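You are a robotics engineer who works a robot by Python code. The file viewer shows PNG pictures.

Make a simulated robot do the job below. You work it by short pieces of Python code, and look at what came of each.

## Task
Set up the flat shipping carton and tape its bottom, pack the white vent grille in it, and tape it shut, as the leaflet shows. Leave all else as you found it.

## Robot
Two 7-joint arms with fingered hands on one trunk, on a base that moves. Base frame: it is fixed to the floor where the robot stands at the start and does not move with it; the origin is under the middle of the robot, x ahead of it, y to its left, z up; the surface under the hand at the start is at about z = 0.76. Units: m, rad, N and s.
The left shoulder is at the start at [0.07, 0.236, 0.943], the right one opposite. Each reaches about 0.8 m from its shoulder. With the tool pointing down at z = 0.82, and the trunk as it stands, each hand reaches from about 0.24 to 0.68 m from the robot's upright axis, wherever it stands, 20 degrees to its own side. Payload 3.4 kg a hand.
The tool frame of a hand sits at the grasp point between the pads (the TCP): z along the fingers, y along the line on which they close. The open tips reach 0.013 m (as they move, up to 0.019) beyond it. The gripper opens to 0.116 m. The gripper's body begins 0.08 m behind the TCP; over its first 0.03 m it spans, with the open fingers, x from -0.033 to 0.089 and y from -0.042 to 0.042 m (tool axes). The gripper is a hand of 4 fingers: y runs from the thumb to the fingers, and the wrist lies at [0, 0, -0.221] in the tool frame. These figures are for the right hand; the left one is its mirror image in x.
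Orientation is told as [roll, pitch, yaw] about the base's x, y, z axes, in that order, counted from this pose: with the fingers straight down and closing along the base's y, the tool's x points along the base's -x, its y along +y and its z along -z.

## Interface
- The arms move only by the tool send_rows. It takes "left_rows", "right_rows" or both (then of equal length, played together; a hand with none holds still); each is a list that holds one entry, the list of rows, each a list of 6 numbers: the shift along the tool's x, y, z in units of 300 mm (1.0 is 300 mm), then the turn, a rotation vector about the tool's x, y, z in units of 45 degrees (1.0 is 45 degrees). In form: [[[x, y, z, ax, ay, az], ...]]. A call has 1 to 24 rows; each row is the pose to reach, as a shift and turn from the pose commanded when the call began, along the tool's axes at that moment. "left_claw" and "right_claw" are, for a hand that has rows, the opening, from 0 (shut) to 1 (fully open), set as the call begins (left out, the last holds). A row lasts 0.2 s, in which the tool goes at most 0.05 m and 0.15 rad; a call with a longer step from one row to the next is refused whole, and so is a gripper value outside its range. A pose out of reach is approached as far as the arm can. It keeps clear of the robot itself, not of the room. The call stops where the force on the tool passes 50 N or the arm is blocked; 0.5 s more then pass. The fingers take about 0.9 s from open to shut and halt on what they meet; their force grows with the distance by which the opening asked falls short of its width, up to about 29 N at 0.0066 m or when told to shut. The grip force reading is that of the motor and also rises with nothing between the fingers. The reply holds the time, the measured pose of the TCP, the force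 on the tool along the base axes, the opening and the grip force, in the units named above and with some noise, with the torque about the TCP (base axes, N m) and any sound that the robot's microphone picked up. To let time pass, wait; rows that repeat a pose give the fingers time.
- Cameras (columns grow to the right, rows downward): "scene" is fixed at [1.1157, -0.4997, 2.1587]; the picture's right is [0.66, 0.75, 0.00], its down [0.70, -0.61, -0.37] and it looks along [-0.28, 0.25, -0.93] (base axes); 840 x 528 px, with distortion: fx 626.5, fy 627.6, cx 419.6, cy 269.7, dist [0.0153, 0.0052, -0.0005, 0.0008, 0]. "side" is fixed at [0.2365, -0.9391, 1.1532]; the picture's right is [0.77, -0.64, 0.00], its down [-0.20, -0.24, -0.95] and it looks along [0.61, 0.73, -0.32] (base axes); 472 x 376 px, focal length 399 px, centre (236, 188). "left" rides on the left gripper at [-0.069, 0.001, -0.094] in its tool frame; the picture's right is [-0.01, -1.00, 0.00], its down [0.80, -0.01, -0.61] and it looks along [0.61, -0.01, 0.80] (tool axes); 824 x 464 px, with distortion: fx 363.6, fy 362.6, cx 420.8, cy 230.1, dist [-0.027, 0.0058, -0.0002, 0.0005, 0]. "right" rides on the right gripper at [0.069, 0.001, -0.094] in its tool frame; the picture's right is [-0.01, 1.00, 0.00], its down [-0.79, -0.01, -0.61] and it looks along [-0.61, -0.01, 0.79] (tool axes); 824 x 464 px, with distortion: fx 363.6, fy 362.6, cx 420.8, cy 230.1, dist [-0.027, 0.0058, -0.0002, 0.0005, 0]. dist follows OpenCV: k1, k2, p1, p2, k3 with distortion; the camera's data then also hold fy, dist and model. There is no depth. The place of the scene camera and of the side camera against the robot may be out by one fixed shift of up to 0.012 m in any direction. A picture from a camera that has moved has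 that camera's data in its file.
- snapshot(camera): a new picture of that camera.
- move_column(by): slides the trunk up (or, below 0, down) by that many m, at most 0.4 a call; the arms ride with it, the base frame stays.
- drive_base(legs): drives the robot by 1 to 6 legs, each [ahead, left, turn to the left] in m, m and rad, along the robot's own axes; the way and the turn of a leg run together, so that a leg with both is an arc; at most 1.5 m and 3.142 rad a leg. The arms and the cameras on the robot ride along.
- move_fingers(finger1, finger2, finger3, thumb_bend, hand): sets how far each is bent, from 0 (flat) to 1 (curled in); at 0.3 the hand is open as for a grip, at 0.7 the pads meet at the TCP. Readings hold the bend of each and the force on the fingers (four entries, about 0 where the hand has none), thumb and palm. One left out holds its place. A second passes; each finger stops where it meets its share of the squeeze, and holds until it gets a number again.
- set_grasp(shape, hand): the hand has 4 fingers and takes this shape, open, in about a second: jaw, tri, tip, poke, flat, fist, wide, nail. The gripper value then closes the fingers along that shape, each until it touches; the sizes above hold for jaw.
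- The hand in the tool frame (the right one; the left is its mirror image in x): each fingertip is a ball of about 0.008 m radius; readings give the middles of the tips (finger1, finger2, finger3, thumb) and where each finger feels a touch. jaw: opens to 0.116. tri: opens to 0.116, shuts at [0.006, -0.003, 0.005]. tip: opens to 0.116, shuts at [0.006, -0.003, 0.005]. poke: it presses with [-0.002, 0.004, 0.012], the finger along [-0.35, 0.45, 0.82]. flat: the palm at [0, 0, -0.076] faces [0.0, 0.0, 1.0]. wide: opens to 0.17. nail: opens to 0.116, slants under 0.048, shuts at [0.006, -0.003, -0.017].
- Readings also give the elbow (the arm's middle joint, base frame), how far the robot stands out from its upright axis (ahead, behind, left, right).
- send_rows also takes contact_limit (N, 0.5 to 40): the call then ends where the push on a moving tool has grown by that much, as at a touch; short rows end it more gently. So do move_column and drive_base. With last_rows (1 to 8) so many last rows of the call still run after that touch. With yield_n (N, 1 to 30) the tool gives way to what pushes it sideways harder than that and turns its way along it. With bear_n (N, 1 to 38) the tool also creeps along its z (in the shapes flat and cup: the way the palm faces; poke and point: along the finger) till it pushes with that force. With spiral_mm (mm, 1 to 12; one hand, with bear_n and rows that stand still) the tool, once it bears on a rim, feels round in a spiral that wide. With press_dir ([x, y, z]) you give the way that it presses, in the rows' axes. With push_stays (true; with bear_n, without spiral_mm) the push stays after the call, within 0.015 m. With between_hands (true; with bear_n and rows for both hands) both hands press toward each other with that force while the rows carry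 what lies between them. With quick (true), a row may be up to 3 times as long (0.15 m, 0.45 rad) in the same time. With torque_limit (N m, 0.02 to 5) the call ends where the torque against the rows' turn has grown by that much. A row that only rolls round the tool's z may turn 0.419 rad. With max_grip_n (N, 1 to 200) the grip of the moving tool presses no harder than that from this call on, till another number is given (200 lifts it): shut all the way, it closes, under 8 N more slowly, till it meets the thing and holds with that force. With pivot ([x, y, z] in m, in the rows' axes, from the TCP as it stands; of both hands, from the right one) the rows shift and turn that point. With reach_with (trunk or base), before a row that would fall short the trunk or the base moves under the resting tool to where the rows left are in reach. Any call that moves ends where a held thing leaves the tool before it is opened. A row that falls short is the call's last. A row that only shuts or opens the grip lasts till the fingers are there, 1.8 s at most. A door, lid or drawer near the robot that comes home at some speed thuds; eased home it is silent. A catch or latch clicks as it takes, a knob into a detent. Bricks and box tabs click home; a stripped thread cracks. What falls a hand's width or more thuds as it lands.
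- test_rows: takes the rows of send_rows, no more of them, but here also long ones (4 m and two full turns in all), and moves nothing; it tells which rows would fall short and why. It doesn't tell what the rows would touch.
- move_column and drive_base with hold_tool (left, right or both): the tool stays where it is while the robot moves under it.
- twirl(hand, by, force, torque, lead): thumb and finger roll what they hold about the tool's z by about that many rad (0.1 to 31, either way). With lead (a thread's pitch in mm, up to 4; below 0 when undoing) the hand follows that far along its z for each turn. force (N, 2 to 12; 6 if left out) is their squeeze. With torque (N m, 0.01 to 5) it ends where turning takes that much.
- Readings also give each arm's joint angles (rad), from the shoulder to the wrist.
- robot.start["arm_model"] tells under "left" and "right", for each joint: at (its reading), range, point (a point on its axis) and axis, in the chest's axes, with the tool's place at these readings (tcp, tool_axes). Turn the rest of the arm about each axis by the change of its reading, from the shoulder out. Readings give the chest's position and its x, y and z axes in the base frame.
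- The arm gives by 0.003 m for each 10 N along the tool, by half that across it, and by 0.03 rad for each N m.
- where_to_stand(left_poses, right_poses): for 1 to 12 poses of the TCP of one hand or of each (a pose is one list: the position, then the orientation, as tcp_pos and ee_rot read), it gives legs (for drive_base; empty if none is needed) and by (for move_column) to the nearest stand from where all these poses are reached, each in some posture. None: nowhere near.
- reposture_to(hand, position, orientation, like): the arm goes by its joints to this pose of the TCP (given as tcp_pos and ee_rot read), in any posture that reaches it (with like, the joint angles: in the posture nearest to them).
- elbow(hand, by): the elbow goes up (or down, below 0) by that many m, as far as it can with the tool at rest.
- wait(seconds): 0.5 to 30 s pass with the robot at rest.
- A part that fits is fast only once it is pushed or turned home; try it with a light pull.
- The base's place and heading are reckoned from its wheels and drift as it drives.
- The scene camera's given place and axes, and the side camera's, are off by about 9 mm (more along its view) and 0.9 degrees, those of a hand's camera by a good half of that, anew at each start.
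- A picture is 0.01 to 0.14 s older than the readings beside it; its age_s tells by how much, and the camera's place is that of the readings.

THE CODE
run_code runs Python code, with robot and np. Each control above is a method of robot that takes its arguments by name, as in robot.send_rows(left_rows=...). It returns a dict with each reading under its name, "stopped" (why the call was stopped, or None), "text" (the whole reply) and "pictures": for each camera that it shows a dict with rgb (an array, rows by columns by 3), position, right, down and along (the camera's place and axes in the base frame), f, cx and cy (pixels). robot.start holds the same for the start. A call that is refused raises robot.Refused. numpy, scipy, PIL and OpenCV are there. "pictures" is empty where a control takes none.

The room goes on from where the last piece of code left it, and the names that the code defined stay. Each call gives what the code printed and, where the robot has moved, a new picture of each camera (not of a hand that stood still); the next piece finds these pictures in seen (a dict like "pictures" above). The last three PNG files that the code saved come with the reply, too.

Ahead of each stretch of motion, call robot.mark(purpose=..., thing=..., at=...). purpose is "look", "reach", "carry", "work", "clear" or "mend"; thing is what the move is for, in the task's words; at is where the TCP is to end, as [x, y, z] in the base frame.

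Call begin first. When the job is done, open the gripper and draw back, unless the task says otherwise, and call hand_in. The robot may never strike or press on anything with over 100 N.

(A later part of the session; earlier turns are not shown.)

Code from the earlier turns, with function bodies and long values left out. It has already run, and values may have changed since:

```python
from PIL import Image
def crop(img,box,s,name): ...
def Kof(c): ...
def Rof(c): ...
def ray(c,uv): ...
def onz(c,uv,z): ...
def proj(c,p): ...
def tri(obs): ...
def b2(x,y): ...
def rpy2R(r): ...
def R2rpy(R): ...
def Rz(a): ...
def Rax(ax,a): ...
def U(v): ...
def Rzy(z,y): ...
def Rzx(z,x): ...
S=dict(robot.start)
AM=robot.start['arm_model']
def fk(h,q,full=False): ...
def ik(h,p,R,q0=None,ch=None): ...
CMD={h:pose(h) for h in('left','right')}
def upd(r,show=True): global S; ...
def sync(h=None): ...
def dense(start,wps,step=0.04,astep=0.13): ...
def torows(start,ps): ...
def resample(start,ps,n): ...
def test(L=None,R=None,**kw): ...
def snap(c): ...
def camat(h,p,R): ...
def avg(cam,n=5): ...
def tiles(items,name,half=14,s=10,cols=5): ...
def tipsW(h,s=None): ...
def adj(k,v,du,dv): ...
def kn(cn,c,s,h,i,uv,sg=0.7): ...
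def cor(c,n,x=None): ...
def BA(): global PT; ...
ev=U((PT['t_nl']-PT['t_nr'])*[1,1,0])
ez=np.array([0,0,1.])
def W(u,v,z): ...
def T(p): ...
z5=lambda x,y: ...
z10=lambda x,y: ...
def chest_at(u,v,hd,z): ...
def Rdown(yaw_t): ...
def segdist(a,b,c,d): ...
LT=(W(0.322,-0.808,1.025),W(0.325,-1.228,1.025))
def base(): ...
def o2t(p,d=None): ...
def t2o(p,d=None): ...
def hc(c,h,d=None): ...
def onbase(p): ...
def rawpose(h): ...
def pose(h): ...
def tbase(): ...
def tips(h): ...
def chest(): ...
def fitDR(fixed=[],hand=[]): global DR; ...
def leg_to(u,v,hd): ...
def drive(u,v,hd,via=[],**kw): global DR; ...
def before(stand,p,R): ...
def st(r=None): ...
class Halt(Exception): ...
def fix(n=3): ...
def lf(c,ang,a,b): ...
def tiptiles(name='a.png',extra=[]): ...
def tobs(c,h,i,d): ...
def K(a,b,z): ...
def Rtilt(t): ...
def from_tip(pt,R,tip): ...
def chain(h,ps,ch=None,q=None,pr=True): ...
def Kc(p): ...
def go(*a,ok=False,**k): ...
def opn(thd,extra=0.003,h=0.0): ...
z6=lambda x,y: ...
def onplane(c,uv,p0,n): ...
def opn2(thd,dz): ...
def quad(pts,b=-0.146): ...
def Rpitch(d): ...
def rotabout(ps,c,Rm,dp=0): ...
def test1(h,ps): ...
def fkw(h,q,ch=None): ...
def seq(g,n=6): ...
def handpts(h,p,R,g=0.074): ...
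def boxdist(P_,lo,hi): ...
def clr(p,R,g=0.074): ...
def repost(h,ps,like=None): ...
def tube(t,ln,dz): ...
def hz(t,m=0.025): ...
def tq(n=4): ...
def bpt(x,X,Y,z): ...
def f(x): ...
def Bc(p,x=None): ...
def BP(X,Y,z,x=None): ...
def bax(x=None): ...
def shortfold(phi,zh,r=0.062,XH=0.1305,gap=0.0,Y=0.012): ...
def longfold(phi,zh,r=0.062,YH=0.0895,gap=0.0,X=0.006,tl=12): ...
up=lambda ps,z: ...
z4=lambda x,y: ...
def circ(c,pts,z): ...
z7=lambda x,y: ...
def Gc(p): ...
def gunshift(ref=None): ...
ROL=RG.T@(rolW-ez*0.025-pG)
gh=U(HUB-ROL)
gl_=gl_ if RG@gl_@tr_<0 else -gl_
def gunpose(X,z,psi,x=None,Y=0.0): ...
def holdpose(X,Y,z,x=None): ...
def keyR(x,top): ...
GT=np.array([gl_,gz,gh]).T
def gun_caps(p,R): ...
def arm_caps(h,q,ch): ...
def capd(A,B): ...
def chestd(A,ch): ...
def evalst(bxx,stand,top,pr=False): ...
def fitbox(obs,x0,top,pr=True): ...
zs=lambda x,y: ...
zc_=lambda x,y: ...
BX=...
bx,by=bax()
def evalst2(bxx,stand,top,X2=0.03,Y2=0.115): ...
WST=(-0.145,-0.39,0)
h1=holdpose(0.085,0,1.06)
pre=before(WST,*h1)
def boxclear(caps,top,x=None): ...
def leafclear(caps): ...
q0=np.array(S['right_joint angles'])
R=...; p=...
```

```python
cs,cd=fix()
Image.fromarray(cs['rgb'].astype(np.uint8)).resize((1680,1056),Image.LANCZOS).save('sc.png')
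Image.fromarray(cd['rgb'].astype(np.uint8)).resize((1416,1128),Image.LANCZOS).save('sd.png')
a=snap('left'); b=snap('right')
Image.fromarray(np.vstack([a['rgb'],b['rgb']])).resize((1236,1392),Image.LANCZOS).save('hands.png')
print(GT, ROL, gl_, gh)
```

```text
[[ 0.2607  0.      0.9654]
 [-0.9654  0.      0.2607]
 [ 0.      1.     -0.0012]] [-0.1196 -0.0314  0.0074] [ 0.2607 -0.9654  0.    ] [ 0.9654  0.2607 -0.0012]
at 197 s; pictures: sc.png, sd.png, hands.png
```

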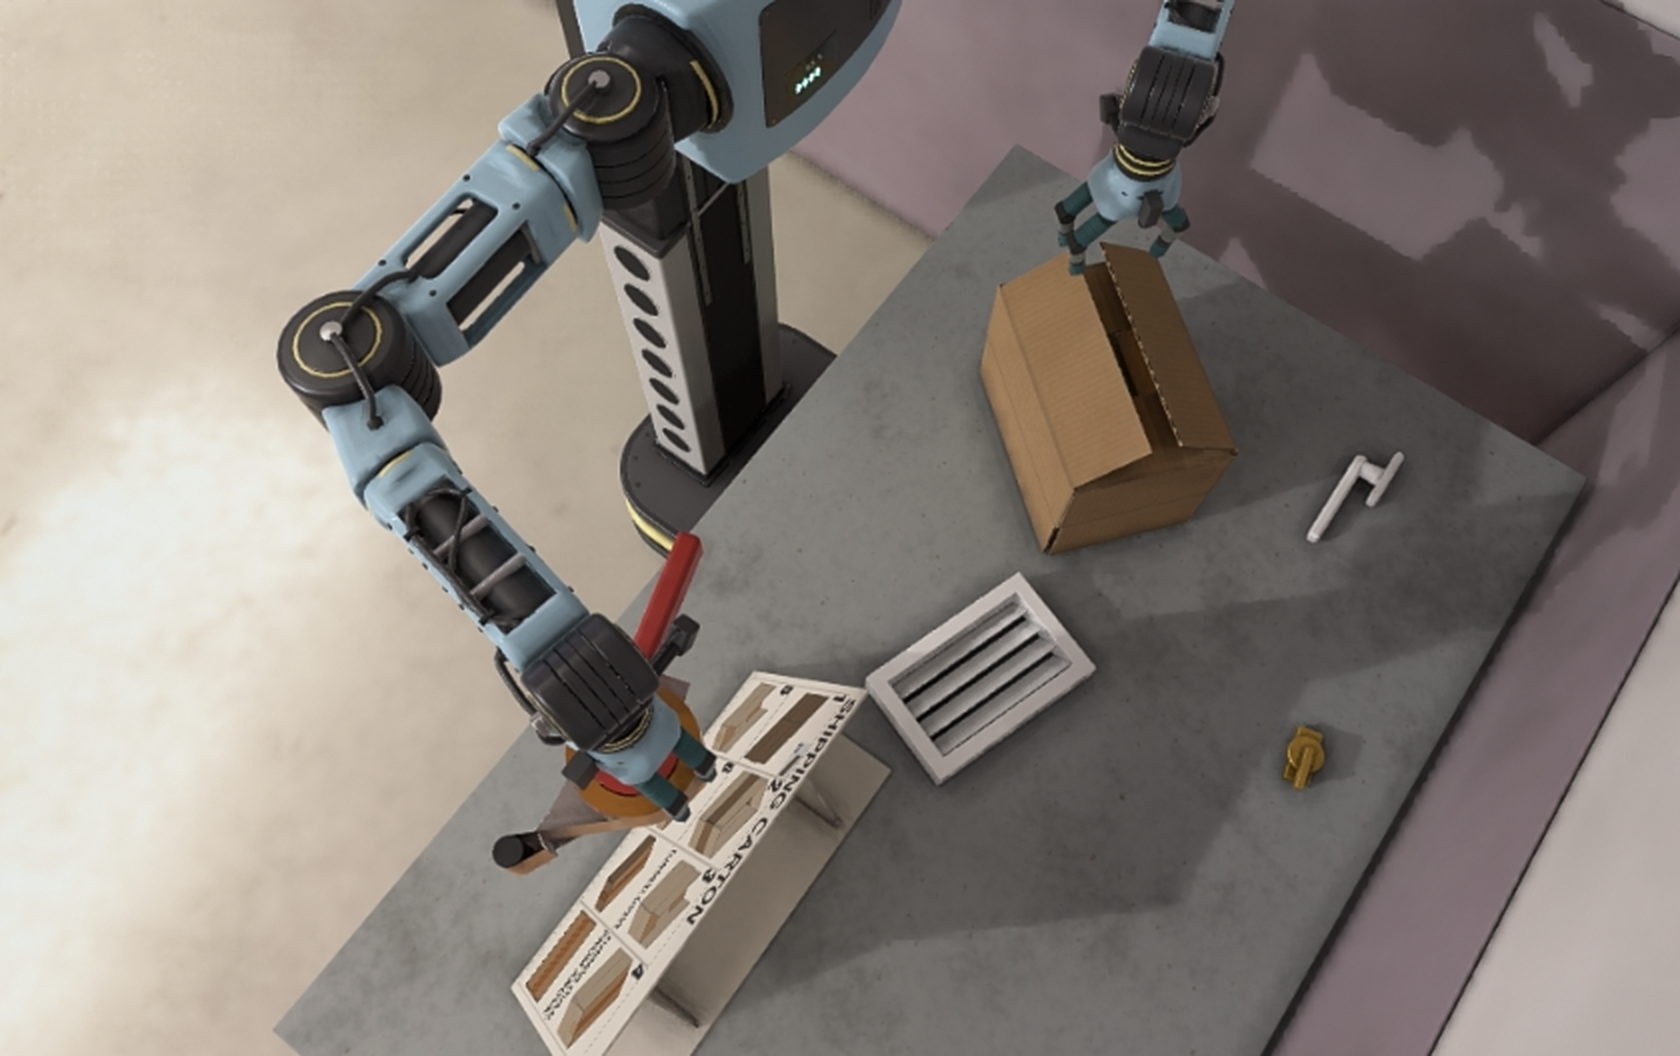

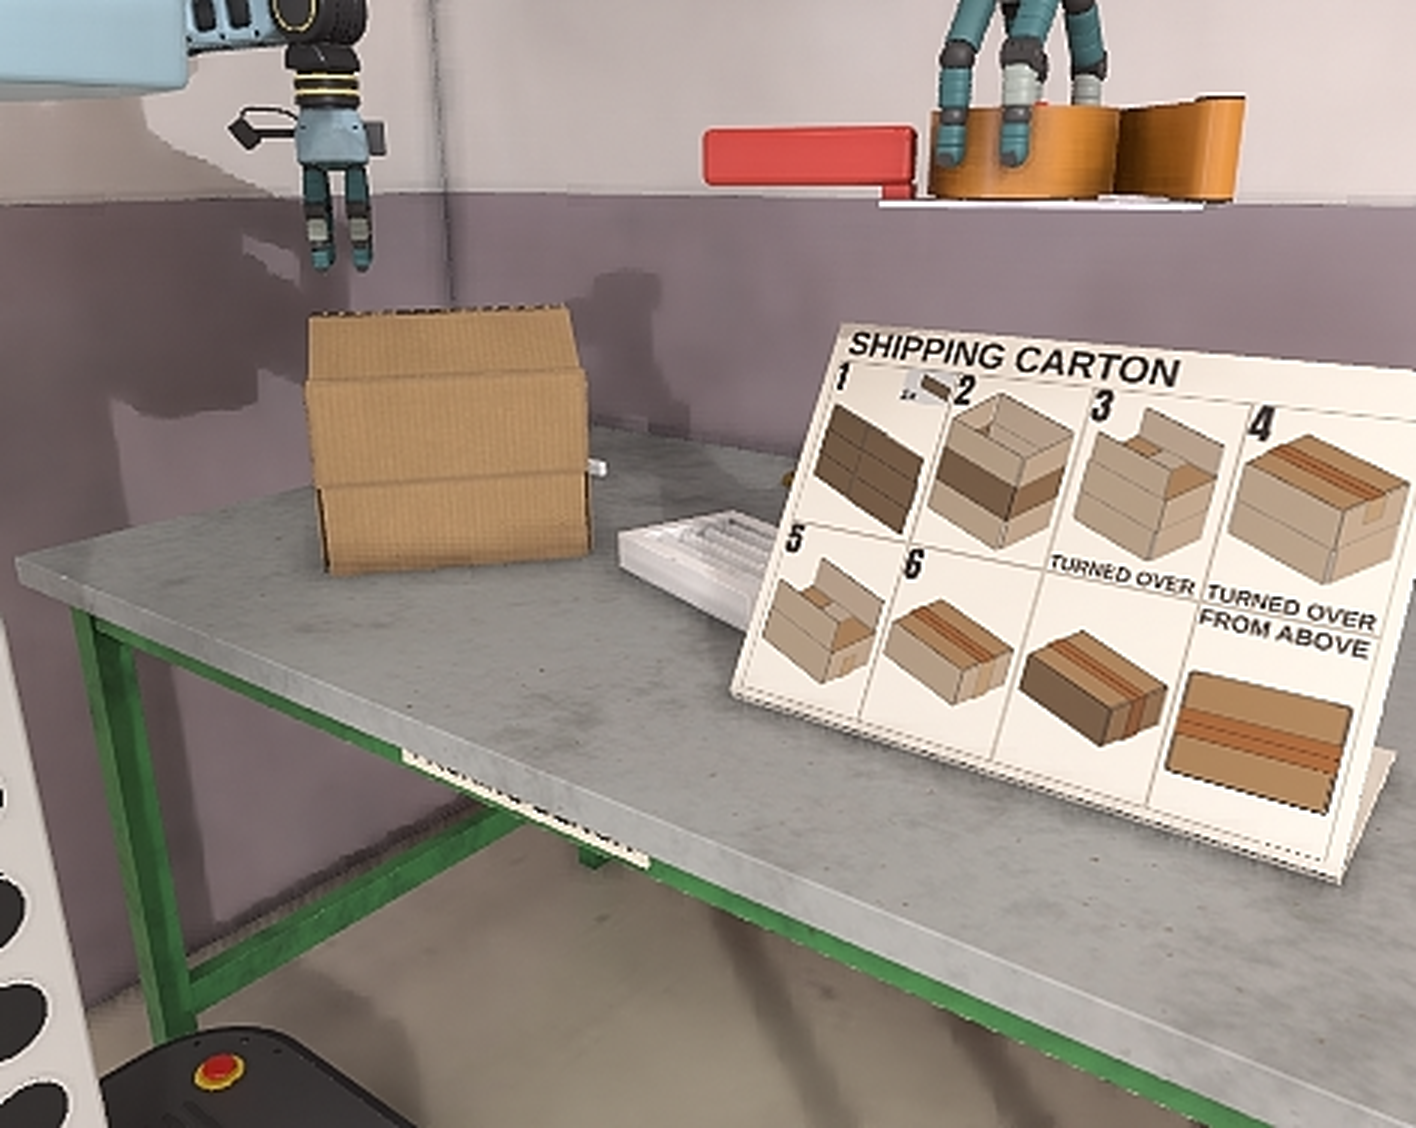

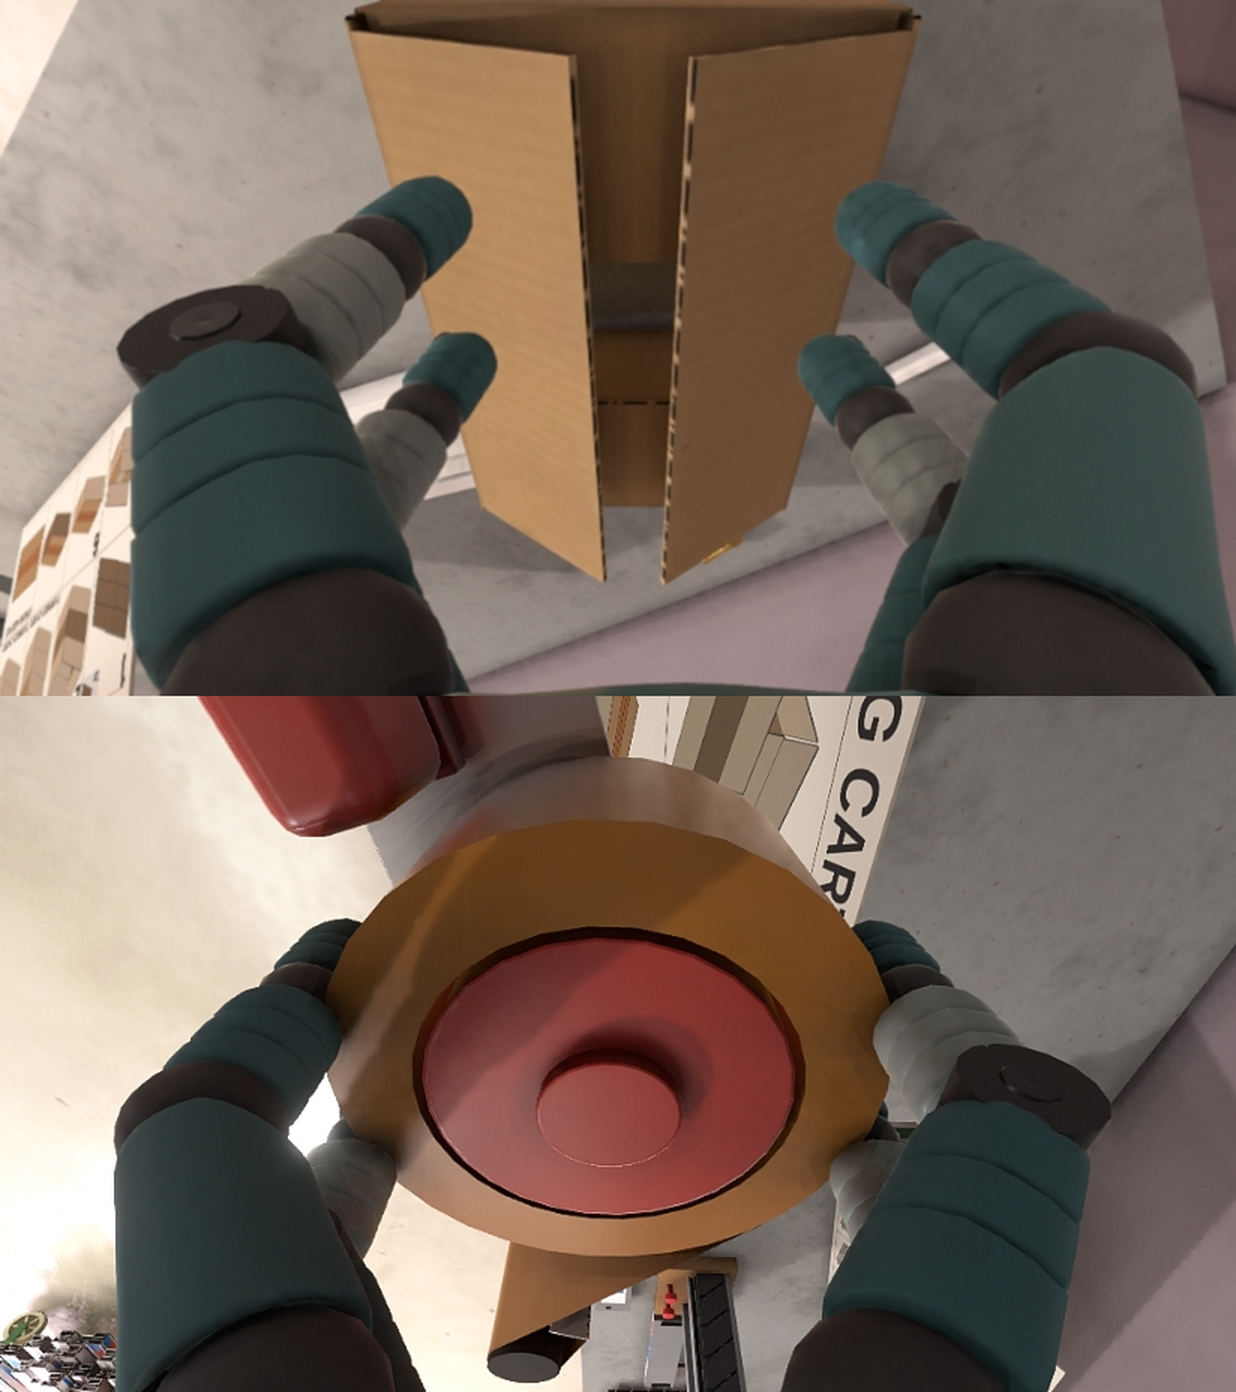

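```python
tiptiles('a.png')
top=0.952
it=[]
for nm,c in (('sc',cs),('sd',cd),('L',hc(a,'left'))):
    for X in(-1,1):
        for Y in(-1,1):
            uv=proj(c,BP(X*0.1315,Y*0.0915,0.952))
            if 0<uv[0]<c['rgb'].shape[1] and 0<uv[1]<c['rgb'].shape[0]: it.append((c['rgb'],uv,f'{nm} {X} {Y} {uv.round(1)}'))
tiles(it,'b.png',half=14,s=10,cols=4)
```

```text
at 197 s; pictures: a.png, b.png
```

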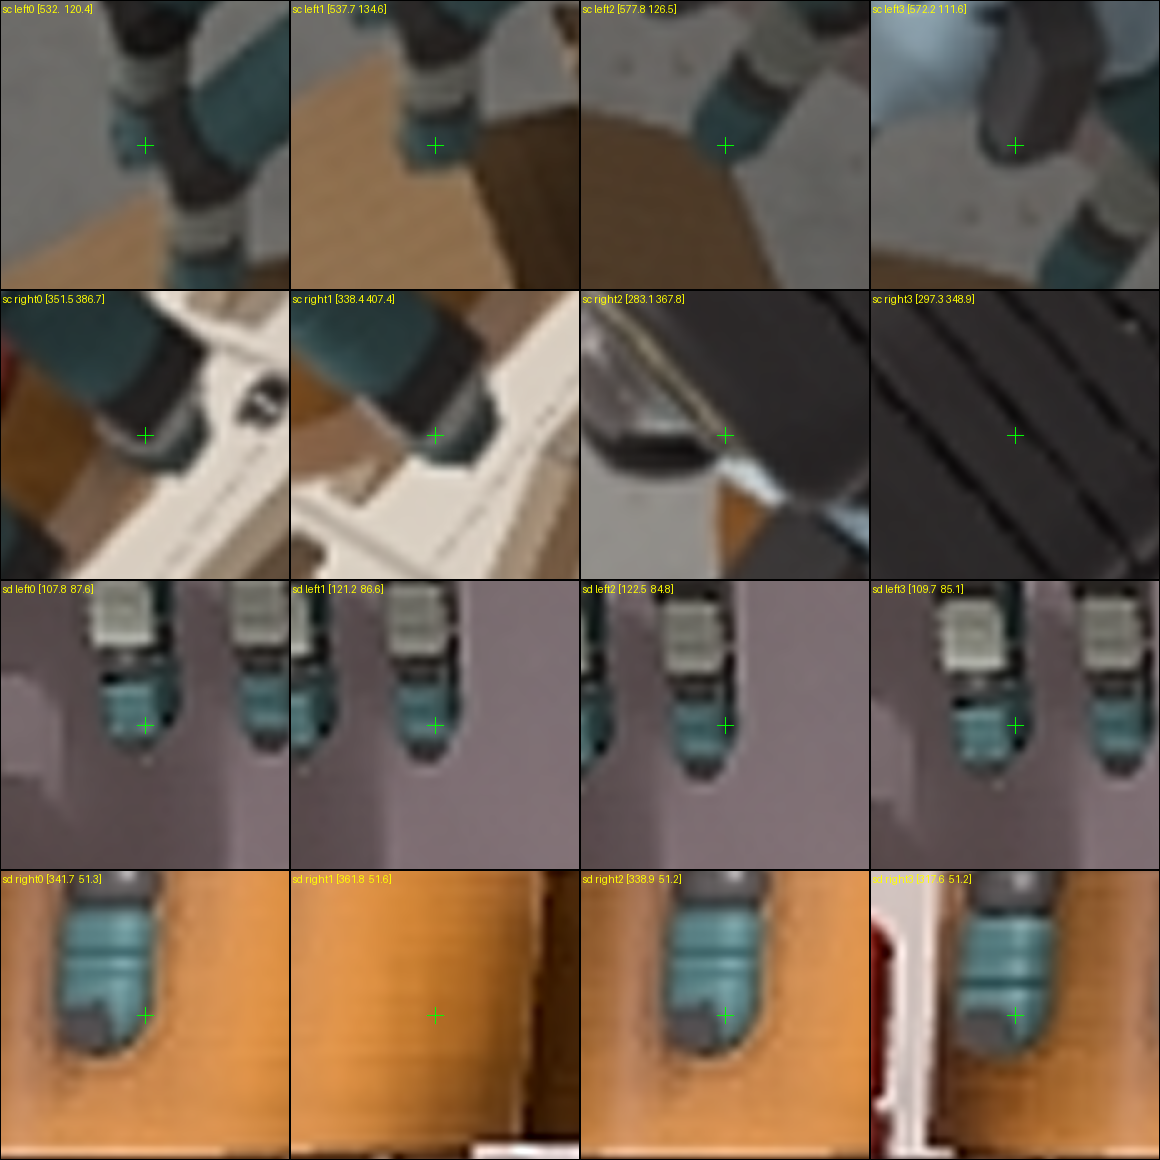

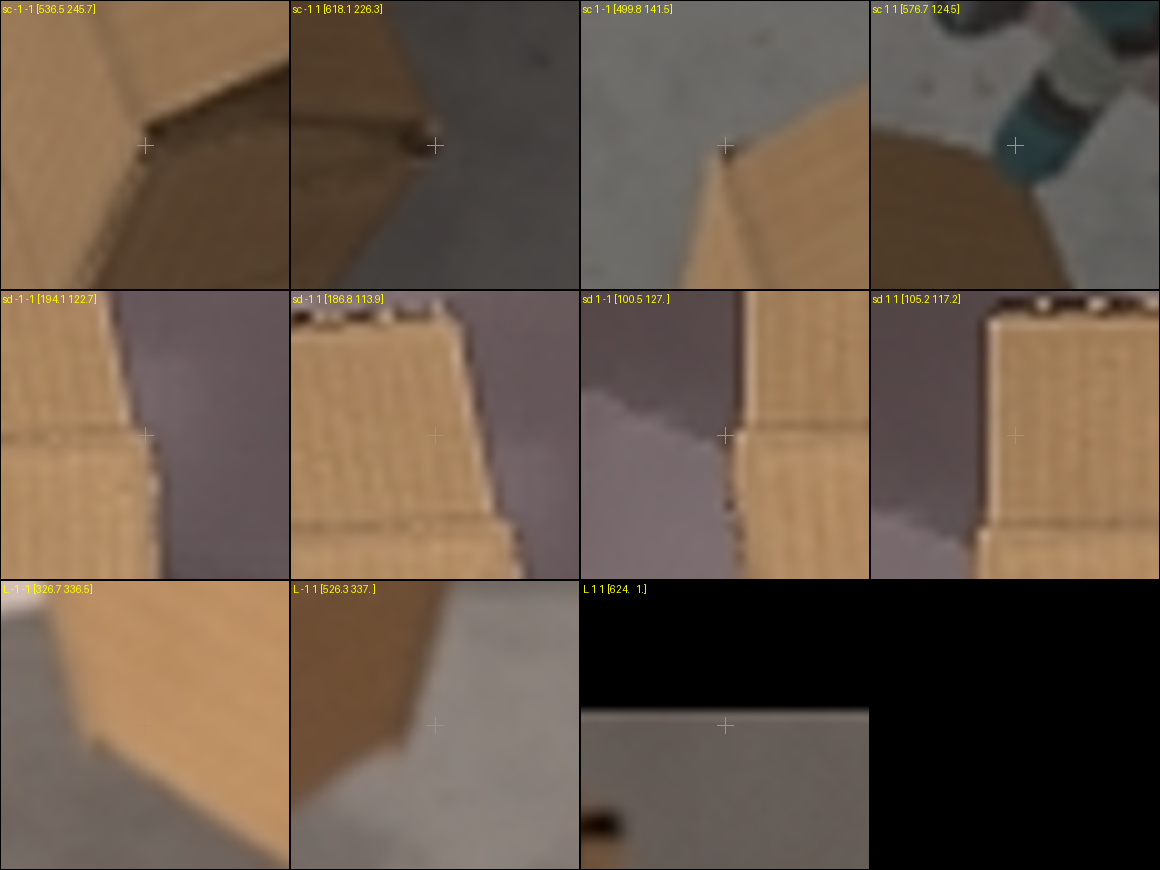

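```python
a=avg('left',3)
tiles([(a['rgb'],(232,14),'nl'),(a['rgb'],(612,14),'nr'),(a['rgb'],(321.2,338.5),'fl'),(a['rgb'],(523.3,339.5),'fr')],'a.png',half=14,s=10,cols=4)
fx_=[tobs(cs,'left',1,(0.3,-0.3)),tobs(cs,'left',2,(0.2,-0.8)),tobs(cd,'left',1,(-1.0,0.8)),tobs(cd,'left',0,(-1.2,0)),tobs(cd,'right',2,(-1.6,0)),tobs(cd,'right',3,(-1.4,0.4))]
fitDR(fx_)
c=hc(a,'left')
for X in(-1,1):
    for Y in(-1,1): print(X,Y,proj(c,BP(X*0.1315,Y*0.0915,0.952)))
for uv in[(232,14),(612,14),(321.2,338.5),(523.3,339.5)]: print(Bc(onz(c,uv,0.951)))
print(Bc(pose('left')[0]))
```

```text
DR [ 0.0096  0.0102 -0.0313] res [-0.2 -0.8 -0.1 -0.1  0.4 -1.2  0.7 -0.   0.1  0.  -0.1 -0.6 -0.1  0.1 -0. ]
-1 -1 [326.1983 337.869 ]
-1 1 [525.0826 338.2085]
1 -1 [241.6774   4.5324]
1 1 [620.6632   5.49  ]
[ 0.1274 -0.0979  0.951 ]
[0.1277 0.0889 0.951 ]
[-0.1339 -0.0967  0.951 ]
[-0.1349  0.0907  0.951 ]
[0.0876 0.0013 1.0601]
at 197 s; pictures: a.png
```

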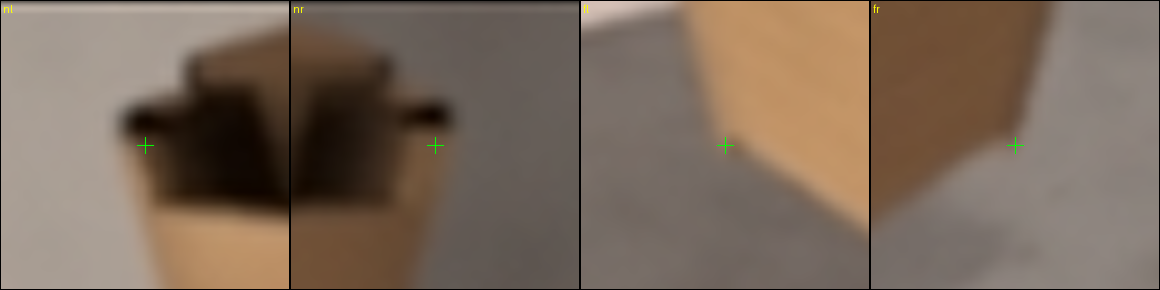

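```python
pc=T(BP(-0.0015,-0.0025,0)); BX=np.array([pc[0],pc[1],BX[2],0.]); bx,by=bax(); RL=Rzy(-ez,-bx); RR=Rzy(-ez,bx); print(BX)
ch=chest(); q0=np.array(S['right_joint angles']); ql=np.array(S['left_joint angles'])
def jpath(q0,q1,top=1.005,ql=ql,h='right'):
    lf=[];bc=[];cc=[];aa=[];zz=[]
    for s in np.linspace(0,1,21):
        q=q0+(q1-q0)*s; p,R,pw=fkw(h,q,ch); A=gun_caps(p,R)+arm_caps(h,q,ch)[1:]
        lf.append(leafclear(A)); bc.append(boxclear(A,top)); cc.append(chestd(A[:3]+A[4:],ch)); aa.append(capd(A,arm_caps('left',ql,ch))); zz.append(p[2])
    return [round(min(x),3) for x in(lf,bc,cc,aa,zz)]
for X,z,ps,Y in[(-0.2,1.05,-20,0),(-0.2,1.08,-20,0),(-0.2,1.1,-20,-0.03),(-0.2,1.12,-10,-0.05),(-0.2,1.12,-20,0),(-0.22,1.12,-30,0),(-0.2,1.15,-30,0),(-0.2,1.08,-35,0),(-0.2,1.04,-35,0),(-0.2,1.0,-35,0)]:
    p,R=gunpose(X,z,ps,Y=Y); q,e1,e2=ik('right',p,R,[1.4,0.9,-2.0,1.6,1.2,0.6,1.9],ch)
    print((X,z,ps,Y),q.round(2),round(e1,4),jpath(q0,q))
```

```text
[ 0.314  -0.3293 50.8138  0.    ]
(-0.2, 1.05, -20, 0) [ 1.49  0.78 -2.02  1.45  1.15  0.55  2.02] 0.0 [np.float64(0.028), np.float64(0.052), np.float64(0.27), np.float64(0.213), np.float64(1.115)]
(-0.2, 1.08, -20, 0) [ 1.56  0.82 -2.02  1.51  1.15  0.5   2.05] 0.0 [np.float64(0.034), np.float64(0.071), np.float64(0.27), np.float64(0.213), np.float64(1.126)]
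(-0.2, 1.1, -20, -0.03) [ 1.63  0.94 -2.05  1.63  1.1   0.48  2.09] 0.0 [np.float64(0.036), np.float64(0.087), np.float64(0.27), np.float64(0.219), np.float64(1.132)]
(-0.2, 1.12, -10, -0.05) [ 1.65  1.06 -1.99  1.8   1.09  0.38  1.9 ] 0.0 [np.float64(0.041), np.float64(0.104), np.float64(0.27), np.float64(0.189), np.float64(1.139)]
(-0.2, 1.12, -20, 0) [ 1.66  0.85 -2.03  1.57  1.14  0.43  2.11] 0.0 [np.float64(0.04), np.float64(0.104), np.float64(0.27), np.float64(0.211), np.float64(1.137)]
(-0.22, 1.12, -30, 0) [ 1.7   0.76 -2.15  1.37  1.07  0.57  2.45] 0.0 [np.float64(0.037), np.float64(0.115), np.float64(0.27), np.float64(0.235), np.float64(1.132)]
(-0.2, 1.15, -30, 0) [ 1.77  0.82 -2.12  1.51  1.11  0.48  2.41] 0.0 [np.float64(0.042), np.float64(0.13), np.float64(0.27), np.float64(0.215), np.float64(1.139)]
(-0.2, 1.08, -35, 0) [ 1.58  0.74 -2.12  1.35  1.11  0.61  2.42] 0.0 [np.float64(0.025), np.float64(0.071), np.float64(0.27), np.float64(0.221), np.float64(1.12)]
(-0.2, 1.04, -35, 0) [ 1.47  0.69 -2.11  1.25  1.11  0.68  2.39] 0.0 [np.float64(0.014), np.float64(0.046), np.float64(0.27), np.float64(0.232), np.float64(1.103)]
(-0.2, 1.0, -35, 0) [ 1.37  0.62 -2.11  1.12  1.11  0.75  2.39] 0.0 [np.float64(0.003), np.float64(0.038), np.float64(0.27), np.float64(0.244), np.float64(1.08)]
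at 197 s; pictures: none, as the robot has not moved
```

```python
p0,R0_=pose('right')
for (u,v,z,yw) in[(0.214,-0.90,1.19,0),(0.19,-0.90,1.19,0),(0.214,-0.86,1.18,0),(0.214,-0.86,1.18,15),(0.214,-0.82,1.16,20),(0.2,-0.94,1.2,0)]:
    qa,e1,e2=ik('right',W(u,v,z),Rz(yw)@R0_,q0,ch)
    for X,zz,ps,Y in[(-0.2,1.05,-20,0),(-0.2,1.02,-30,0)]:
        p,R=gunpose(X,zz,ps,Y=Y); q,_,_=ik('right',p,R,[1.4,0.9,-2.0,1.6,1.2,0.6,1.9],ch)
        print((u,v,z,yw),qa.round(2),round(e1,4),(X,zz,ps),np.array(jpath(qa,q)))
print(np.array(AM['right']['range']))
```

```text
(0.214, -0.9, 1.19, 0) [ 1.6   1.69 -1.4   1.8   1.61 -1.77  0.06] 0.0 (-0.2, 1.05, -20) [0.037 0.052 0.202 0.213 1.136]
(0.214, -0.9, 1.19, 0) [ 1.6   1.69 -1.4   1.8   1.61 -1.77  0.06] 0.0 (-0.2, 1.02, -30) [0.023 0.04  0.202 0.233 1.112]
(0.19, -0.9, 1.19, 0) [ 1.6   1.78 -1.39  1.88  1.62 -1.78  0.06] 0.0 (-0.2, 1.05, -20) [0.031 0.052 0.188 0.213 1.137]
(0.19, -0.9, 1.19, 0) [ 1.6   1.78 -1.39  1.88  1.62 -1.78  0.06] 0.0 (-0.2, 1.02, -30) [0.015 0.04  0.188 0.233 1.112]
(0.214, -0.86, 1.18, 0) [ 1.59  1.69 -1.41  1.93  1.62 -1.74  0.19] 0.0 (-0.2, 1.05, -20) [0.023 0.052 0.172 0.213 1.131]
(0.214, -0.86, 1.18, 0) [ 1.59  1.69 -1.41  1.93  1.62 -1.74  0.19] 0.0 (-0.2, 1.02, -30) [0.01  0.04  0.172 0.233 1.107]
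(0.214, -0.86, 1.18, 15) [ 1.59  1.69 -1.41  1.93  1.62 -1.74 -0.07] 0.0 (-0.2, 1.05, -20) [0.038 0.052 0.166 0.213 1.131]
(0.214, -0.86, 1.18, 15) [ 1.59  1.69 -1.41  1.93  1.62 -1.74 -0.07] 0.0 (-0.2, 1.02, -30) [0.025 0.04  0.166 0.233 1.108]
(0.214, -0.82, 1.16, 20) [ 1.57  1.67 -1.45  2.04  1.62 -1.68 -0.02] 0.0 (-0.2, 1.05, -20) [0.024 0.052 0.135 0.213 1.121]
(0.214, -0.82, 1.16, 20) [ 1.57  1.67 -1.45  2.04  1.62 -1.68 -0.02] 0.0 (-0.2, 1.02, -30) [0.009 0.04  0.135 0.233 1.098]
(0.2, -0.94, 1.2, 0) [ 1.61  1.72 -1.37  1.7   1.59 -1.81 -0.07] 0.0 (-0.2, 1.05, -20) [0.048 0.052 0.227 0.213 1.142]
(0.2, -0.94, 1.2, 0) [ 1.61  1.72 -1.37  1.7   1.59 -1.81 -0.07] 0.0 (-0.2, 1.02, -30) [0.032 0.04  0.227 0.233 1.116]
[[-1.1519  2.9671]
 [-0.4014  2.5656]
 [-2.5656  2.5656]
 [ 0.0349  2.5133]
 [-2.8623  2.8623]
 [-2.0071  2.0071]
 [-3.002   3.002 ]]
at 197 s; pictures: none, as the robot has not moved
```

```python
for (u,v,z,yw) in[(0.214,-0.96,1.22,0),(0.214,-0.95,1.22,15),(0.23,-0.93,1.22,20),(0.24,-0.92,1.23,30),(0.26,-0.90,1.22,40)]:
    qa,e1,e2=ik('right',W(u,v,z),Rz(yw)@R0_,q0,ch)
    for X,zz,ps,Y in[(-0.2,1.05,-20,0),(-0.19,1.07,-20,0)]:
        p,R=gunpose(X,zz,ps,Y=Y); q,_,_=ik('right',p,R,[1.4,0.9,-2.0,1.6,1.2,0.6,1.9],ch)
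        print((u,v,z,yw),qa.round(2),round(e1,4),(X,zz,ps),np.array(jpath(qa,q)))
```

```text
(0.214, -0.96, 1.22, 0) [ 1.65  1.64 -1.34  1.55  1.55 -1.87 -0.14] 0.0 (-0.2, 1.05, -20) [0.074 0.052 0.251 0.213 1.153]
(0.214, -0.96, 1.22, 0) [ 1.65  1.64 -1.34  1.55  1.55 -1.87 -0.14] 0.0 (-0.19, 1.07, -20) [0.079 0.057 0.251 0.203 1.164]
(0.214, -0.95, 1.22, 15) [ 1.65  1.65 -1.34  1.59  1.56 -1.87 -0.37] 0.0 (-0.2, 1.05, -20) [0.085 0.052 0.247 0.213 1.153]
(0.214, -0.95, 1.22, 15) [ 1.65  1.65 -1.34  1.59  1.56 -1.87 -0.37] 0.0 (-0.19, 1.07, -20) [0.088 0.057 0.247 0.203 1.164]
(0.23, -0.93, 1.22, 20) [ 1.65  1.6  -1.35  1.61  1.57 -1.87 -0.39] 0.0 (-0.2, 1.05, -20) [0.087 0.052 0.24  0.213 1.152]
(0.23, -0.93, 1.22, 20) [ 1.65  1.6  -1.35  1.61  1.57 -1.87 -0.39] 0.0 (-0.19, 1.07, -20) [0.09  0.057 0.24  0.203 1.163]
(0.24, -0.92, 1.23, 30) [ 1.67  1.56 -1.35  1.59  1.57 -1.9  -0.53] 0.0 (-0.2, 1.05, -20) [0.097 0.052 0.25  0.213 1.156]
(0.24, -0.92, 1.23, 30) [ 1.67  1.56 -1.35  1.59  1.57 -1.9  -0.53] 0.0 (-0.19, 1.07, -20) [0.1   0.057 0.249 0.203 1.169]
(0.26, -0.9, 1.22, 40) [ 1.66  1.5  -1.37  1.6   1.58 -1.86 -0.65] 0.0 (-0.2, 1.05, -20) [0.092 0.052 0.253 0.213 1.152]
(0.26, -0.9, 1.22, 40) [ 1.66  1.5  -1.37  1.6   1.58 -1.86 -0.65] 0.0 (-0.19, 1.07, -20) [0.095 0.057 0.252 0.203 1.163]
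at 197 s; pictures: none, as the robot has not moved
```

```python
h1=holdpose(0.085,0,0.974)
robot.mark(purpose='work',thing='carton bottom long flaps',at=[float(x) for x in t2o(h1[0])])
lead=(W(0.22,-0.94,1.215),Rz(12)@R0_)
r=go(L=[holdpose(0.085,0,1.012)+(2,),holdpose(0.085,0,1.002)+(1,)],R=[lead+(3,)])
r=go(L=[h1+(4,)],lc=0.54)
print([Bc(t).round(4) for t in tips('left')])
```

```text
t 199.5 stopped: None chest z 1.3455
  left T [ 0.2482 -0.2752  1.0023] z [ 0.  0. -1.] y [-0.63 -0.78 -0.  ] F [ 0.   0.6 -0.2] Tq [ 0.02 -0.   -0.01] gap 0.0727 gf 0.2 ff [0.0, 0.0, 0.0, 0.0, 0.0, 0.0] q [ 1.15  0.72 -1.51  1.99  1.2  -1.5  -0.97]
  right T [ 0.2207 -0.9396  1.2168] z [ 0.   -0.01 -1.  ] y [0.97 0.25 0.  ] F [ 0.   0.1 -3.9] Tq [-0.05 -0.04  0.02] gap 0.0979 gf 29.0 ff [36.0, 37.5, 37.2, 0.0, 35.8, 0.0] q [ 1.62  1.65 -1.33  1.62  1.57 -1.85 -0.29]
  >> right_touch: [[0.0174, 0.0485, -0.0165], [-0.0175, 0.0498, -0.0161], [-0.0176, -0.0495, -0.0169], [0.0191, -0.0501, -0.0163]]
  >> left joints allow a turn about the tool's z of: [2.094, -4.363]
  >> right joints allow a turn about the tool's z of: [3.142, -2.618]
t 201.0 stopped: None chest z 1.3456
  left T [ 0.2485 -0.2762  0.9765] z [ 0.  0. -1.] y [-0.63 -0.78 -0.  ] F [0.2 0.8 6.7] Tq [ 0.02 -0.06  0.  ] gap 0.0498 gf 0.1 ff [1.7, 1.8, 3.9, 0.0, 0.0, 0.0] q [ 1.11  0.71 -1.54  1.95  1.14 -1.45 -0.99]
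  right T [ 0.2201 -0.9397  1.2173] z [ 0.   -0.01 -1.  ] y [0.97 0.25 0.  ] F [-0.1  0.1 -3.6] Tq [-0.02 -0.01 -0.02] gap 0.0973 gf 29.3 ff [35.9, 37.0, 37.9, 0.1, 34.6, 0.0] q [ 1.62  1.65 -1.33  1.62  1.57 -1.86 -0.29]
  >> left_touch: [[-0.019, 0.0329, 0.0135], [0.0177, 0.033, 0.0125], [0.0182, -0.0341, 0.0132], -]
  >> right_touch: [[0.0162, 0.0496, -0.0152], [-0.0185, 0.0496, -0.0153], [-0.0171, -0.0501, -0.0177], [0.0179, -0.0501, -0.0177]]
  >> left joints allow a turn about the tool's z of: [2.094, -4.538]
[array([ 0.1034, -0.03  ,  0.9724]), array([ 0.0651, -0.0309,  0.9723]), array([0.0658, 0.0302, 0.9724]), array([0.1034, 0.0339, 0.9707])]
at 201 s; pictures: scene, right, left, side
```

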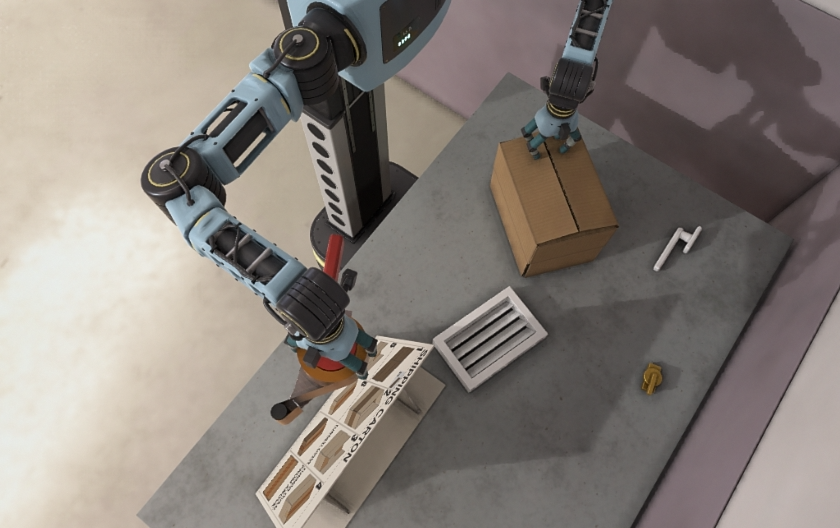

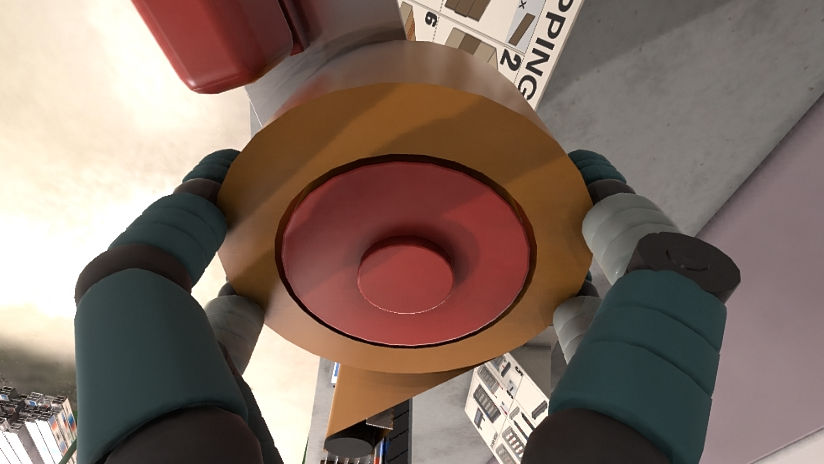

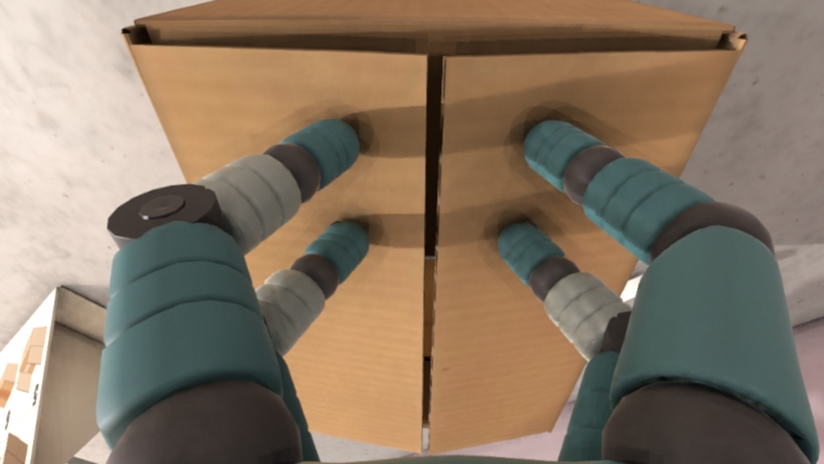

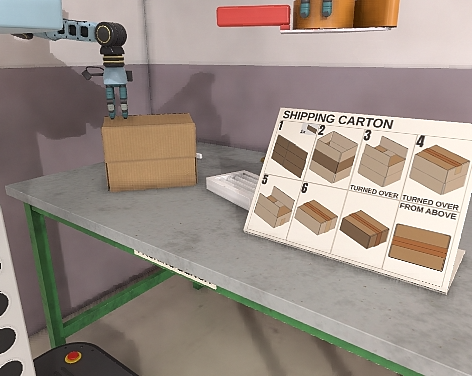

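```python
b=avg('right',5)
crop(b['rgb'],(380,320,600,464),6,'a.png')
c=hc(b,'right')
for uv in[(470,400),(510,360),(530,440)]: print(T(onz(c,uv,0.76)),T(onz(c,uv,0.0)))
```

```text
[ 0.6106 -1.871   0.76  ] [ 1.1709 -3.2527  0.    ]
[ 0.6446 -1.6437  0.76  ] [ 1.2517 -2.7125  0.    ]
[ 0.9082 -2.0888  0.76  ] [ 1.878  -3.7703  0.    ]
at 202 s; pictures: a.png
```

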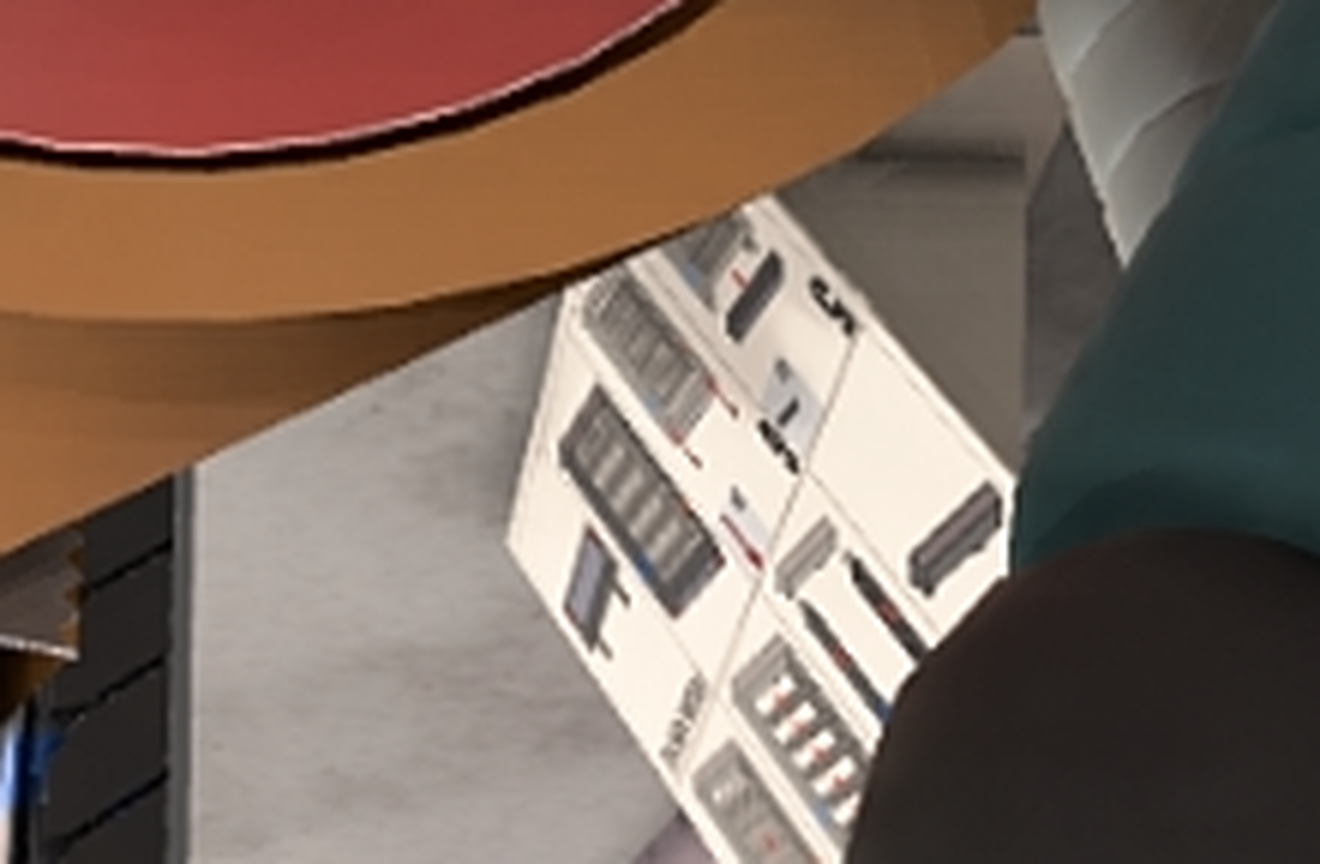

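```python
r=go(L=[holdpose(0.085,0,0.963)+(2,)])
print([Bc(t).round(4) for t in tips('left')])
g0=gunpose(-0.2,1.05,-20); q,_,_=ik('right',*g0,[1.4,0.9,-2.0,1.6,1.2,0.6,1.9])
robot.mark(purpose='carry',thing='tape gun',at=[float(x) for x in t2o(g0[0])])
r=repost('right',g0,q); gunshift()
```

```text
t 202.8 stopped: stopped in row 2 (left hand): the held thing left the tool; the commanded pose is now the measured one chest z 1.3452
  left T [ 0.2473 -0.2772  0.9737] z [ 0.  0. -1.] y [-0.63 -0.78 -0.  ] F [-2.6  0.   5.2] Tq [-0.01  0.06  0.02] gap 0.064 gf 0.0 ff [2.5, 0.7, 1.5, 0.0, 1.8, 0.0] q [ 1.1   0.7  -1.54  1.94  1.14 -1.45 -0.99]
  right T [ 0.2206 -0.94    1.2179] z [ 0.   -0.01 -1.  ] y [0.97 0.25 0.  ] F [-0.4  0.4 -3.7] Tq [-0.01 -0.06  0.  ] gap 0.0973 gf 28.9 ff [35.8, 37.1, 37.9, 0.1, 34.7, 0.1] q [ 1.62  1.65 -1.33  1.62  1.57 -1.86 -0.29]
  >> left_touch: [[-0.0181, 0.0436, 0.013], [0.0198, 0.0439, 0.0131], [0.0207, -0.045, 0.0127], [-0.0183, -0.044, 0.0127]]
  >> right_touch: [[0.0171, 0.0492, -0.0158], [-0.0173, 0.0495, -0.0162], [-0.0176, -0.0504, -0.0173], [0.0178, -0.0497, -0.0172]]
  >> left joints allow a turn about the tool's z of: [2.094, -4.538]
  >> stopped in row 2 (left hand): the held thing left the tool; the commanded pose is now the measured one
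Traceback (most recent call last):
  File "code86", line 1, in <module>
    r=go(L=[holdpose(0.085,0,0.963)+(2,)])
  File "code32", line 8, in go
    if r['stopped'] and not ok: raise Halt(r['stopped'])
                                ^^^^^^^^^^^^^^^^^^^^^^^^
Halt: stopped in row 2 (left hand): the held thing left the tool; the commanded pose is now the measured one
at 203 s; pictures: scene, left, side
```

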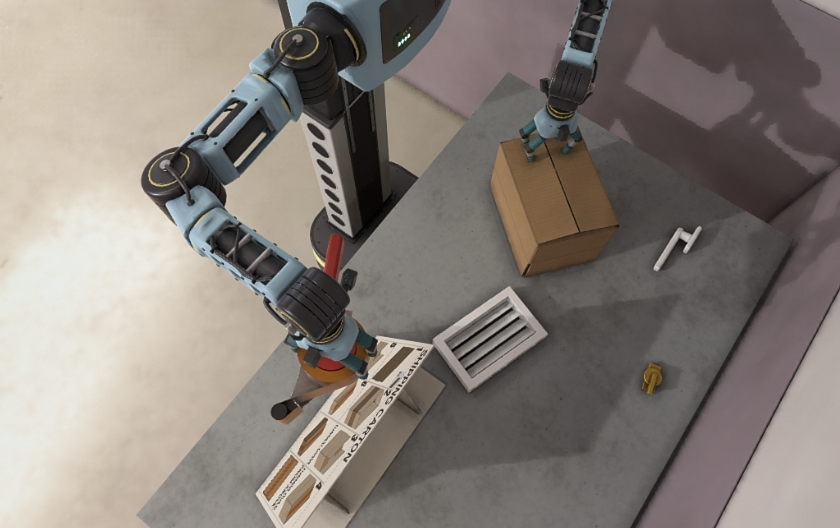

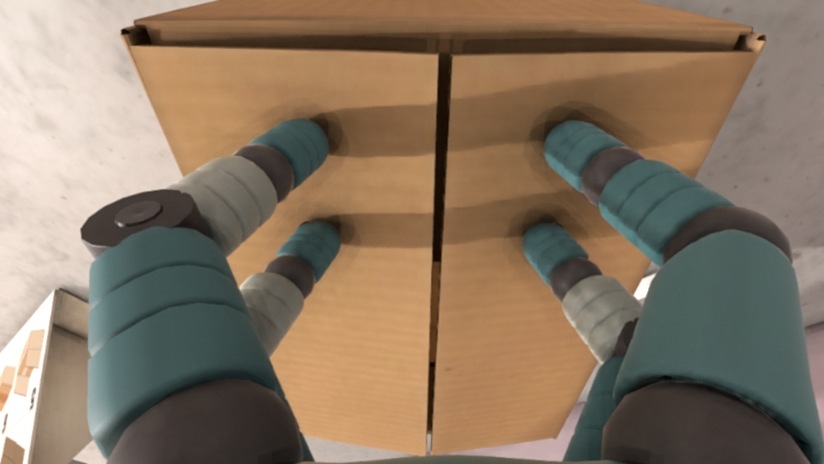

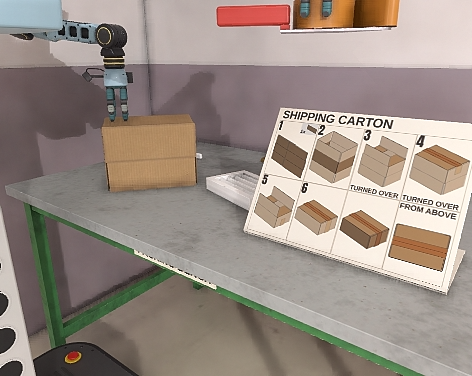

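```python
robot.mark(purpose='work',thing='carton bottom long flaps',at=[float(x) for x in t2o(holdpose(0.085,0,0.962)[0])])
r=go(L=[holdpose(0.085,0,0.962)+(2,)])
print([Bc(t).round(4) for t in tips('left')])
g0=gunpose(-0.2,1.05,-20); q,_,_=ik('right',*g0,[1.4,0.9,-2.0,1.6,1.2,0.6,1.9])
robot.mark(purpose='carry',thing='tape gun',at=[float(x) for x in t2o(g0[0])])
r=repost('right',g0,q); gunshift()
```

```text
t 203.8 stopped: None chest z 1.3458
  left T [ 0.2488 -0.2758  0.9659] z [ 0. -0. -1.] y [-0.63 -0.78 -0.  ] F [-3.  -0.4 20.1] Tq [0.03 0.13 0.01] gap 0.062 gf 0.1 ff [10.1, 0.0, 6.9, 0.0, 2.5, 0.0] q [ 1.09  0.7  -1.54  1.92  1.13 -1.43 -1.  ]
  right T [ 0.2181 -0.9416  1.2169] z [ 0.   -0.01 -1.  ] y [0.97 0.25 0.  ] F [ 1.  -0.5 -4.7] Tq [-0.01 -0.07  0.01] gap 0.0973 gf 29.2 ff [36.1, 36.9, 38.2, 0.0, 34.7, 0.0] q [ 1.62  1.65 -1.33  1.62  1.57 -1.86 -0.29]
  >> left_touch: [[-0.0193, 0.0437, 0.0128], -, [0.018, -0.0425, 0.013], [-0.0183, -0.0432, 0.0134]]
  >> right_touch: [[0.0166, 0.049, -0.0158], [-0.018, 0.0501, -0.0157], [-0.0173, -0.0501, -0.0172], [0.0181, -0.0498, -0.0175]]
  >> left joints allow a turn about the tool's z of: [2.094, -4.887]
[array([ 0.1025, -0.0401,  0.9601]), array([ 0.0652, -0.0382,  0.9615]), array([0.0649, 0.0382, 0.9605]), array([0.1034, 0.0394, 0.9606])]
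Traceback (most recent call last):
  File "code87", line 6, in <module>
    r=repost('right',g0,q); gunshift()
  File "code45", line 9, in repost
    r=upd(robot.reposture_to(**a)); sync(h)
          ~~~~~~~~~~~~~~~~~~^^^^^
Refused: it found no way there; nothing moved
at 204 s; pictures: scene, left, side
```

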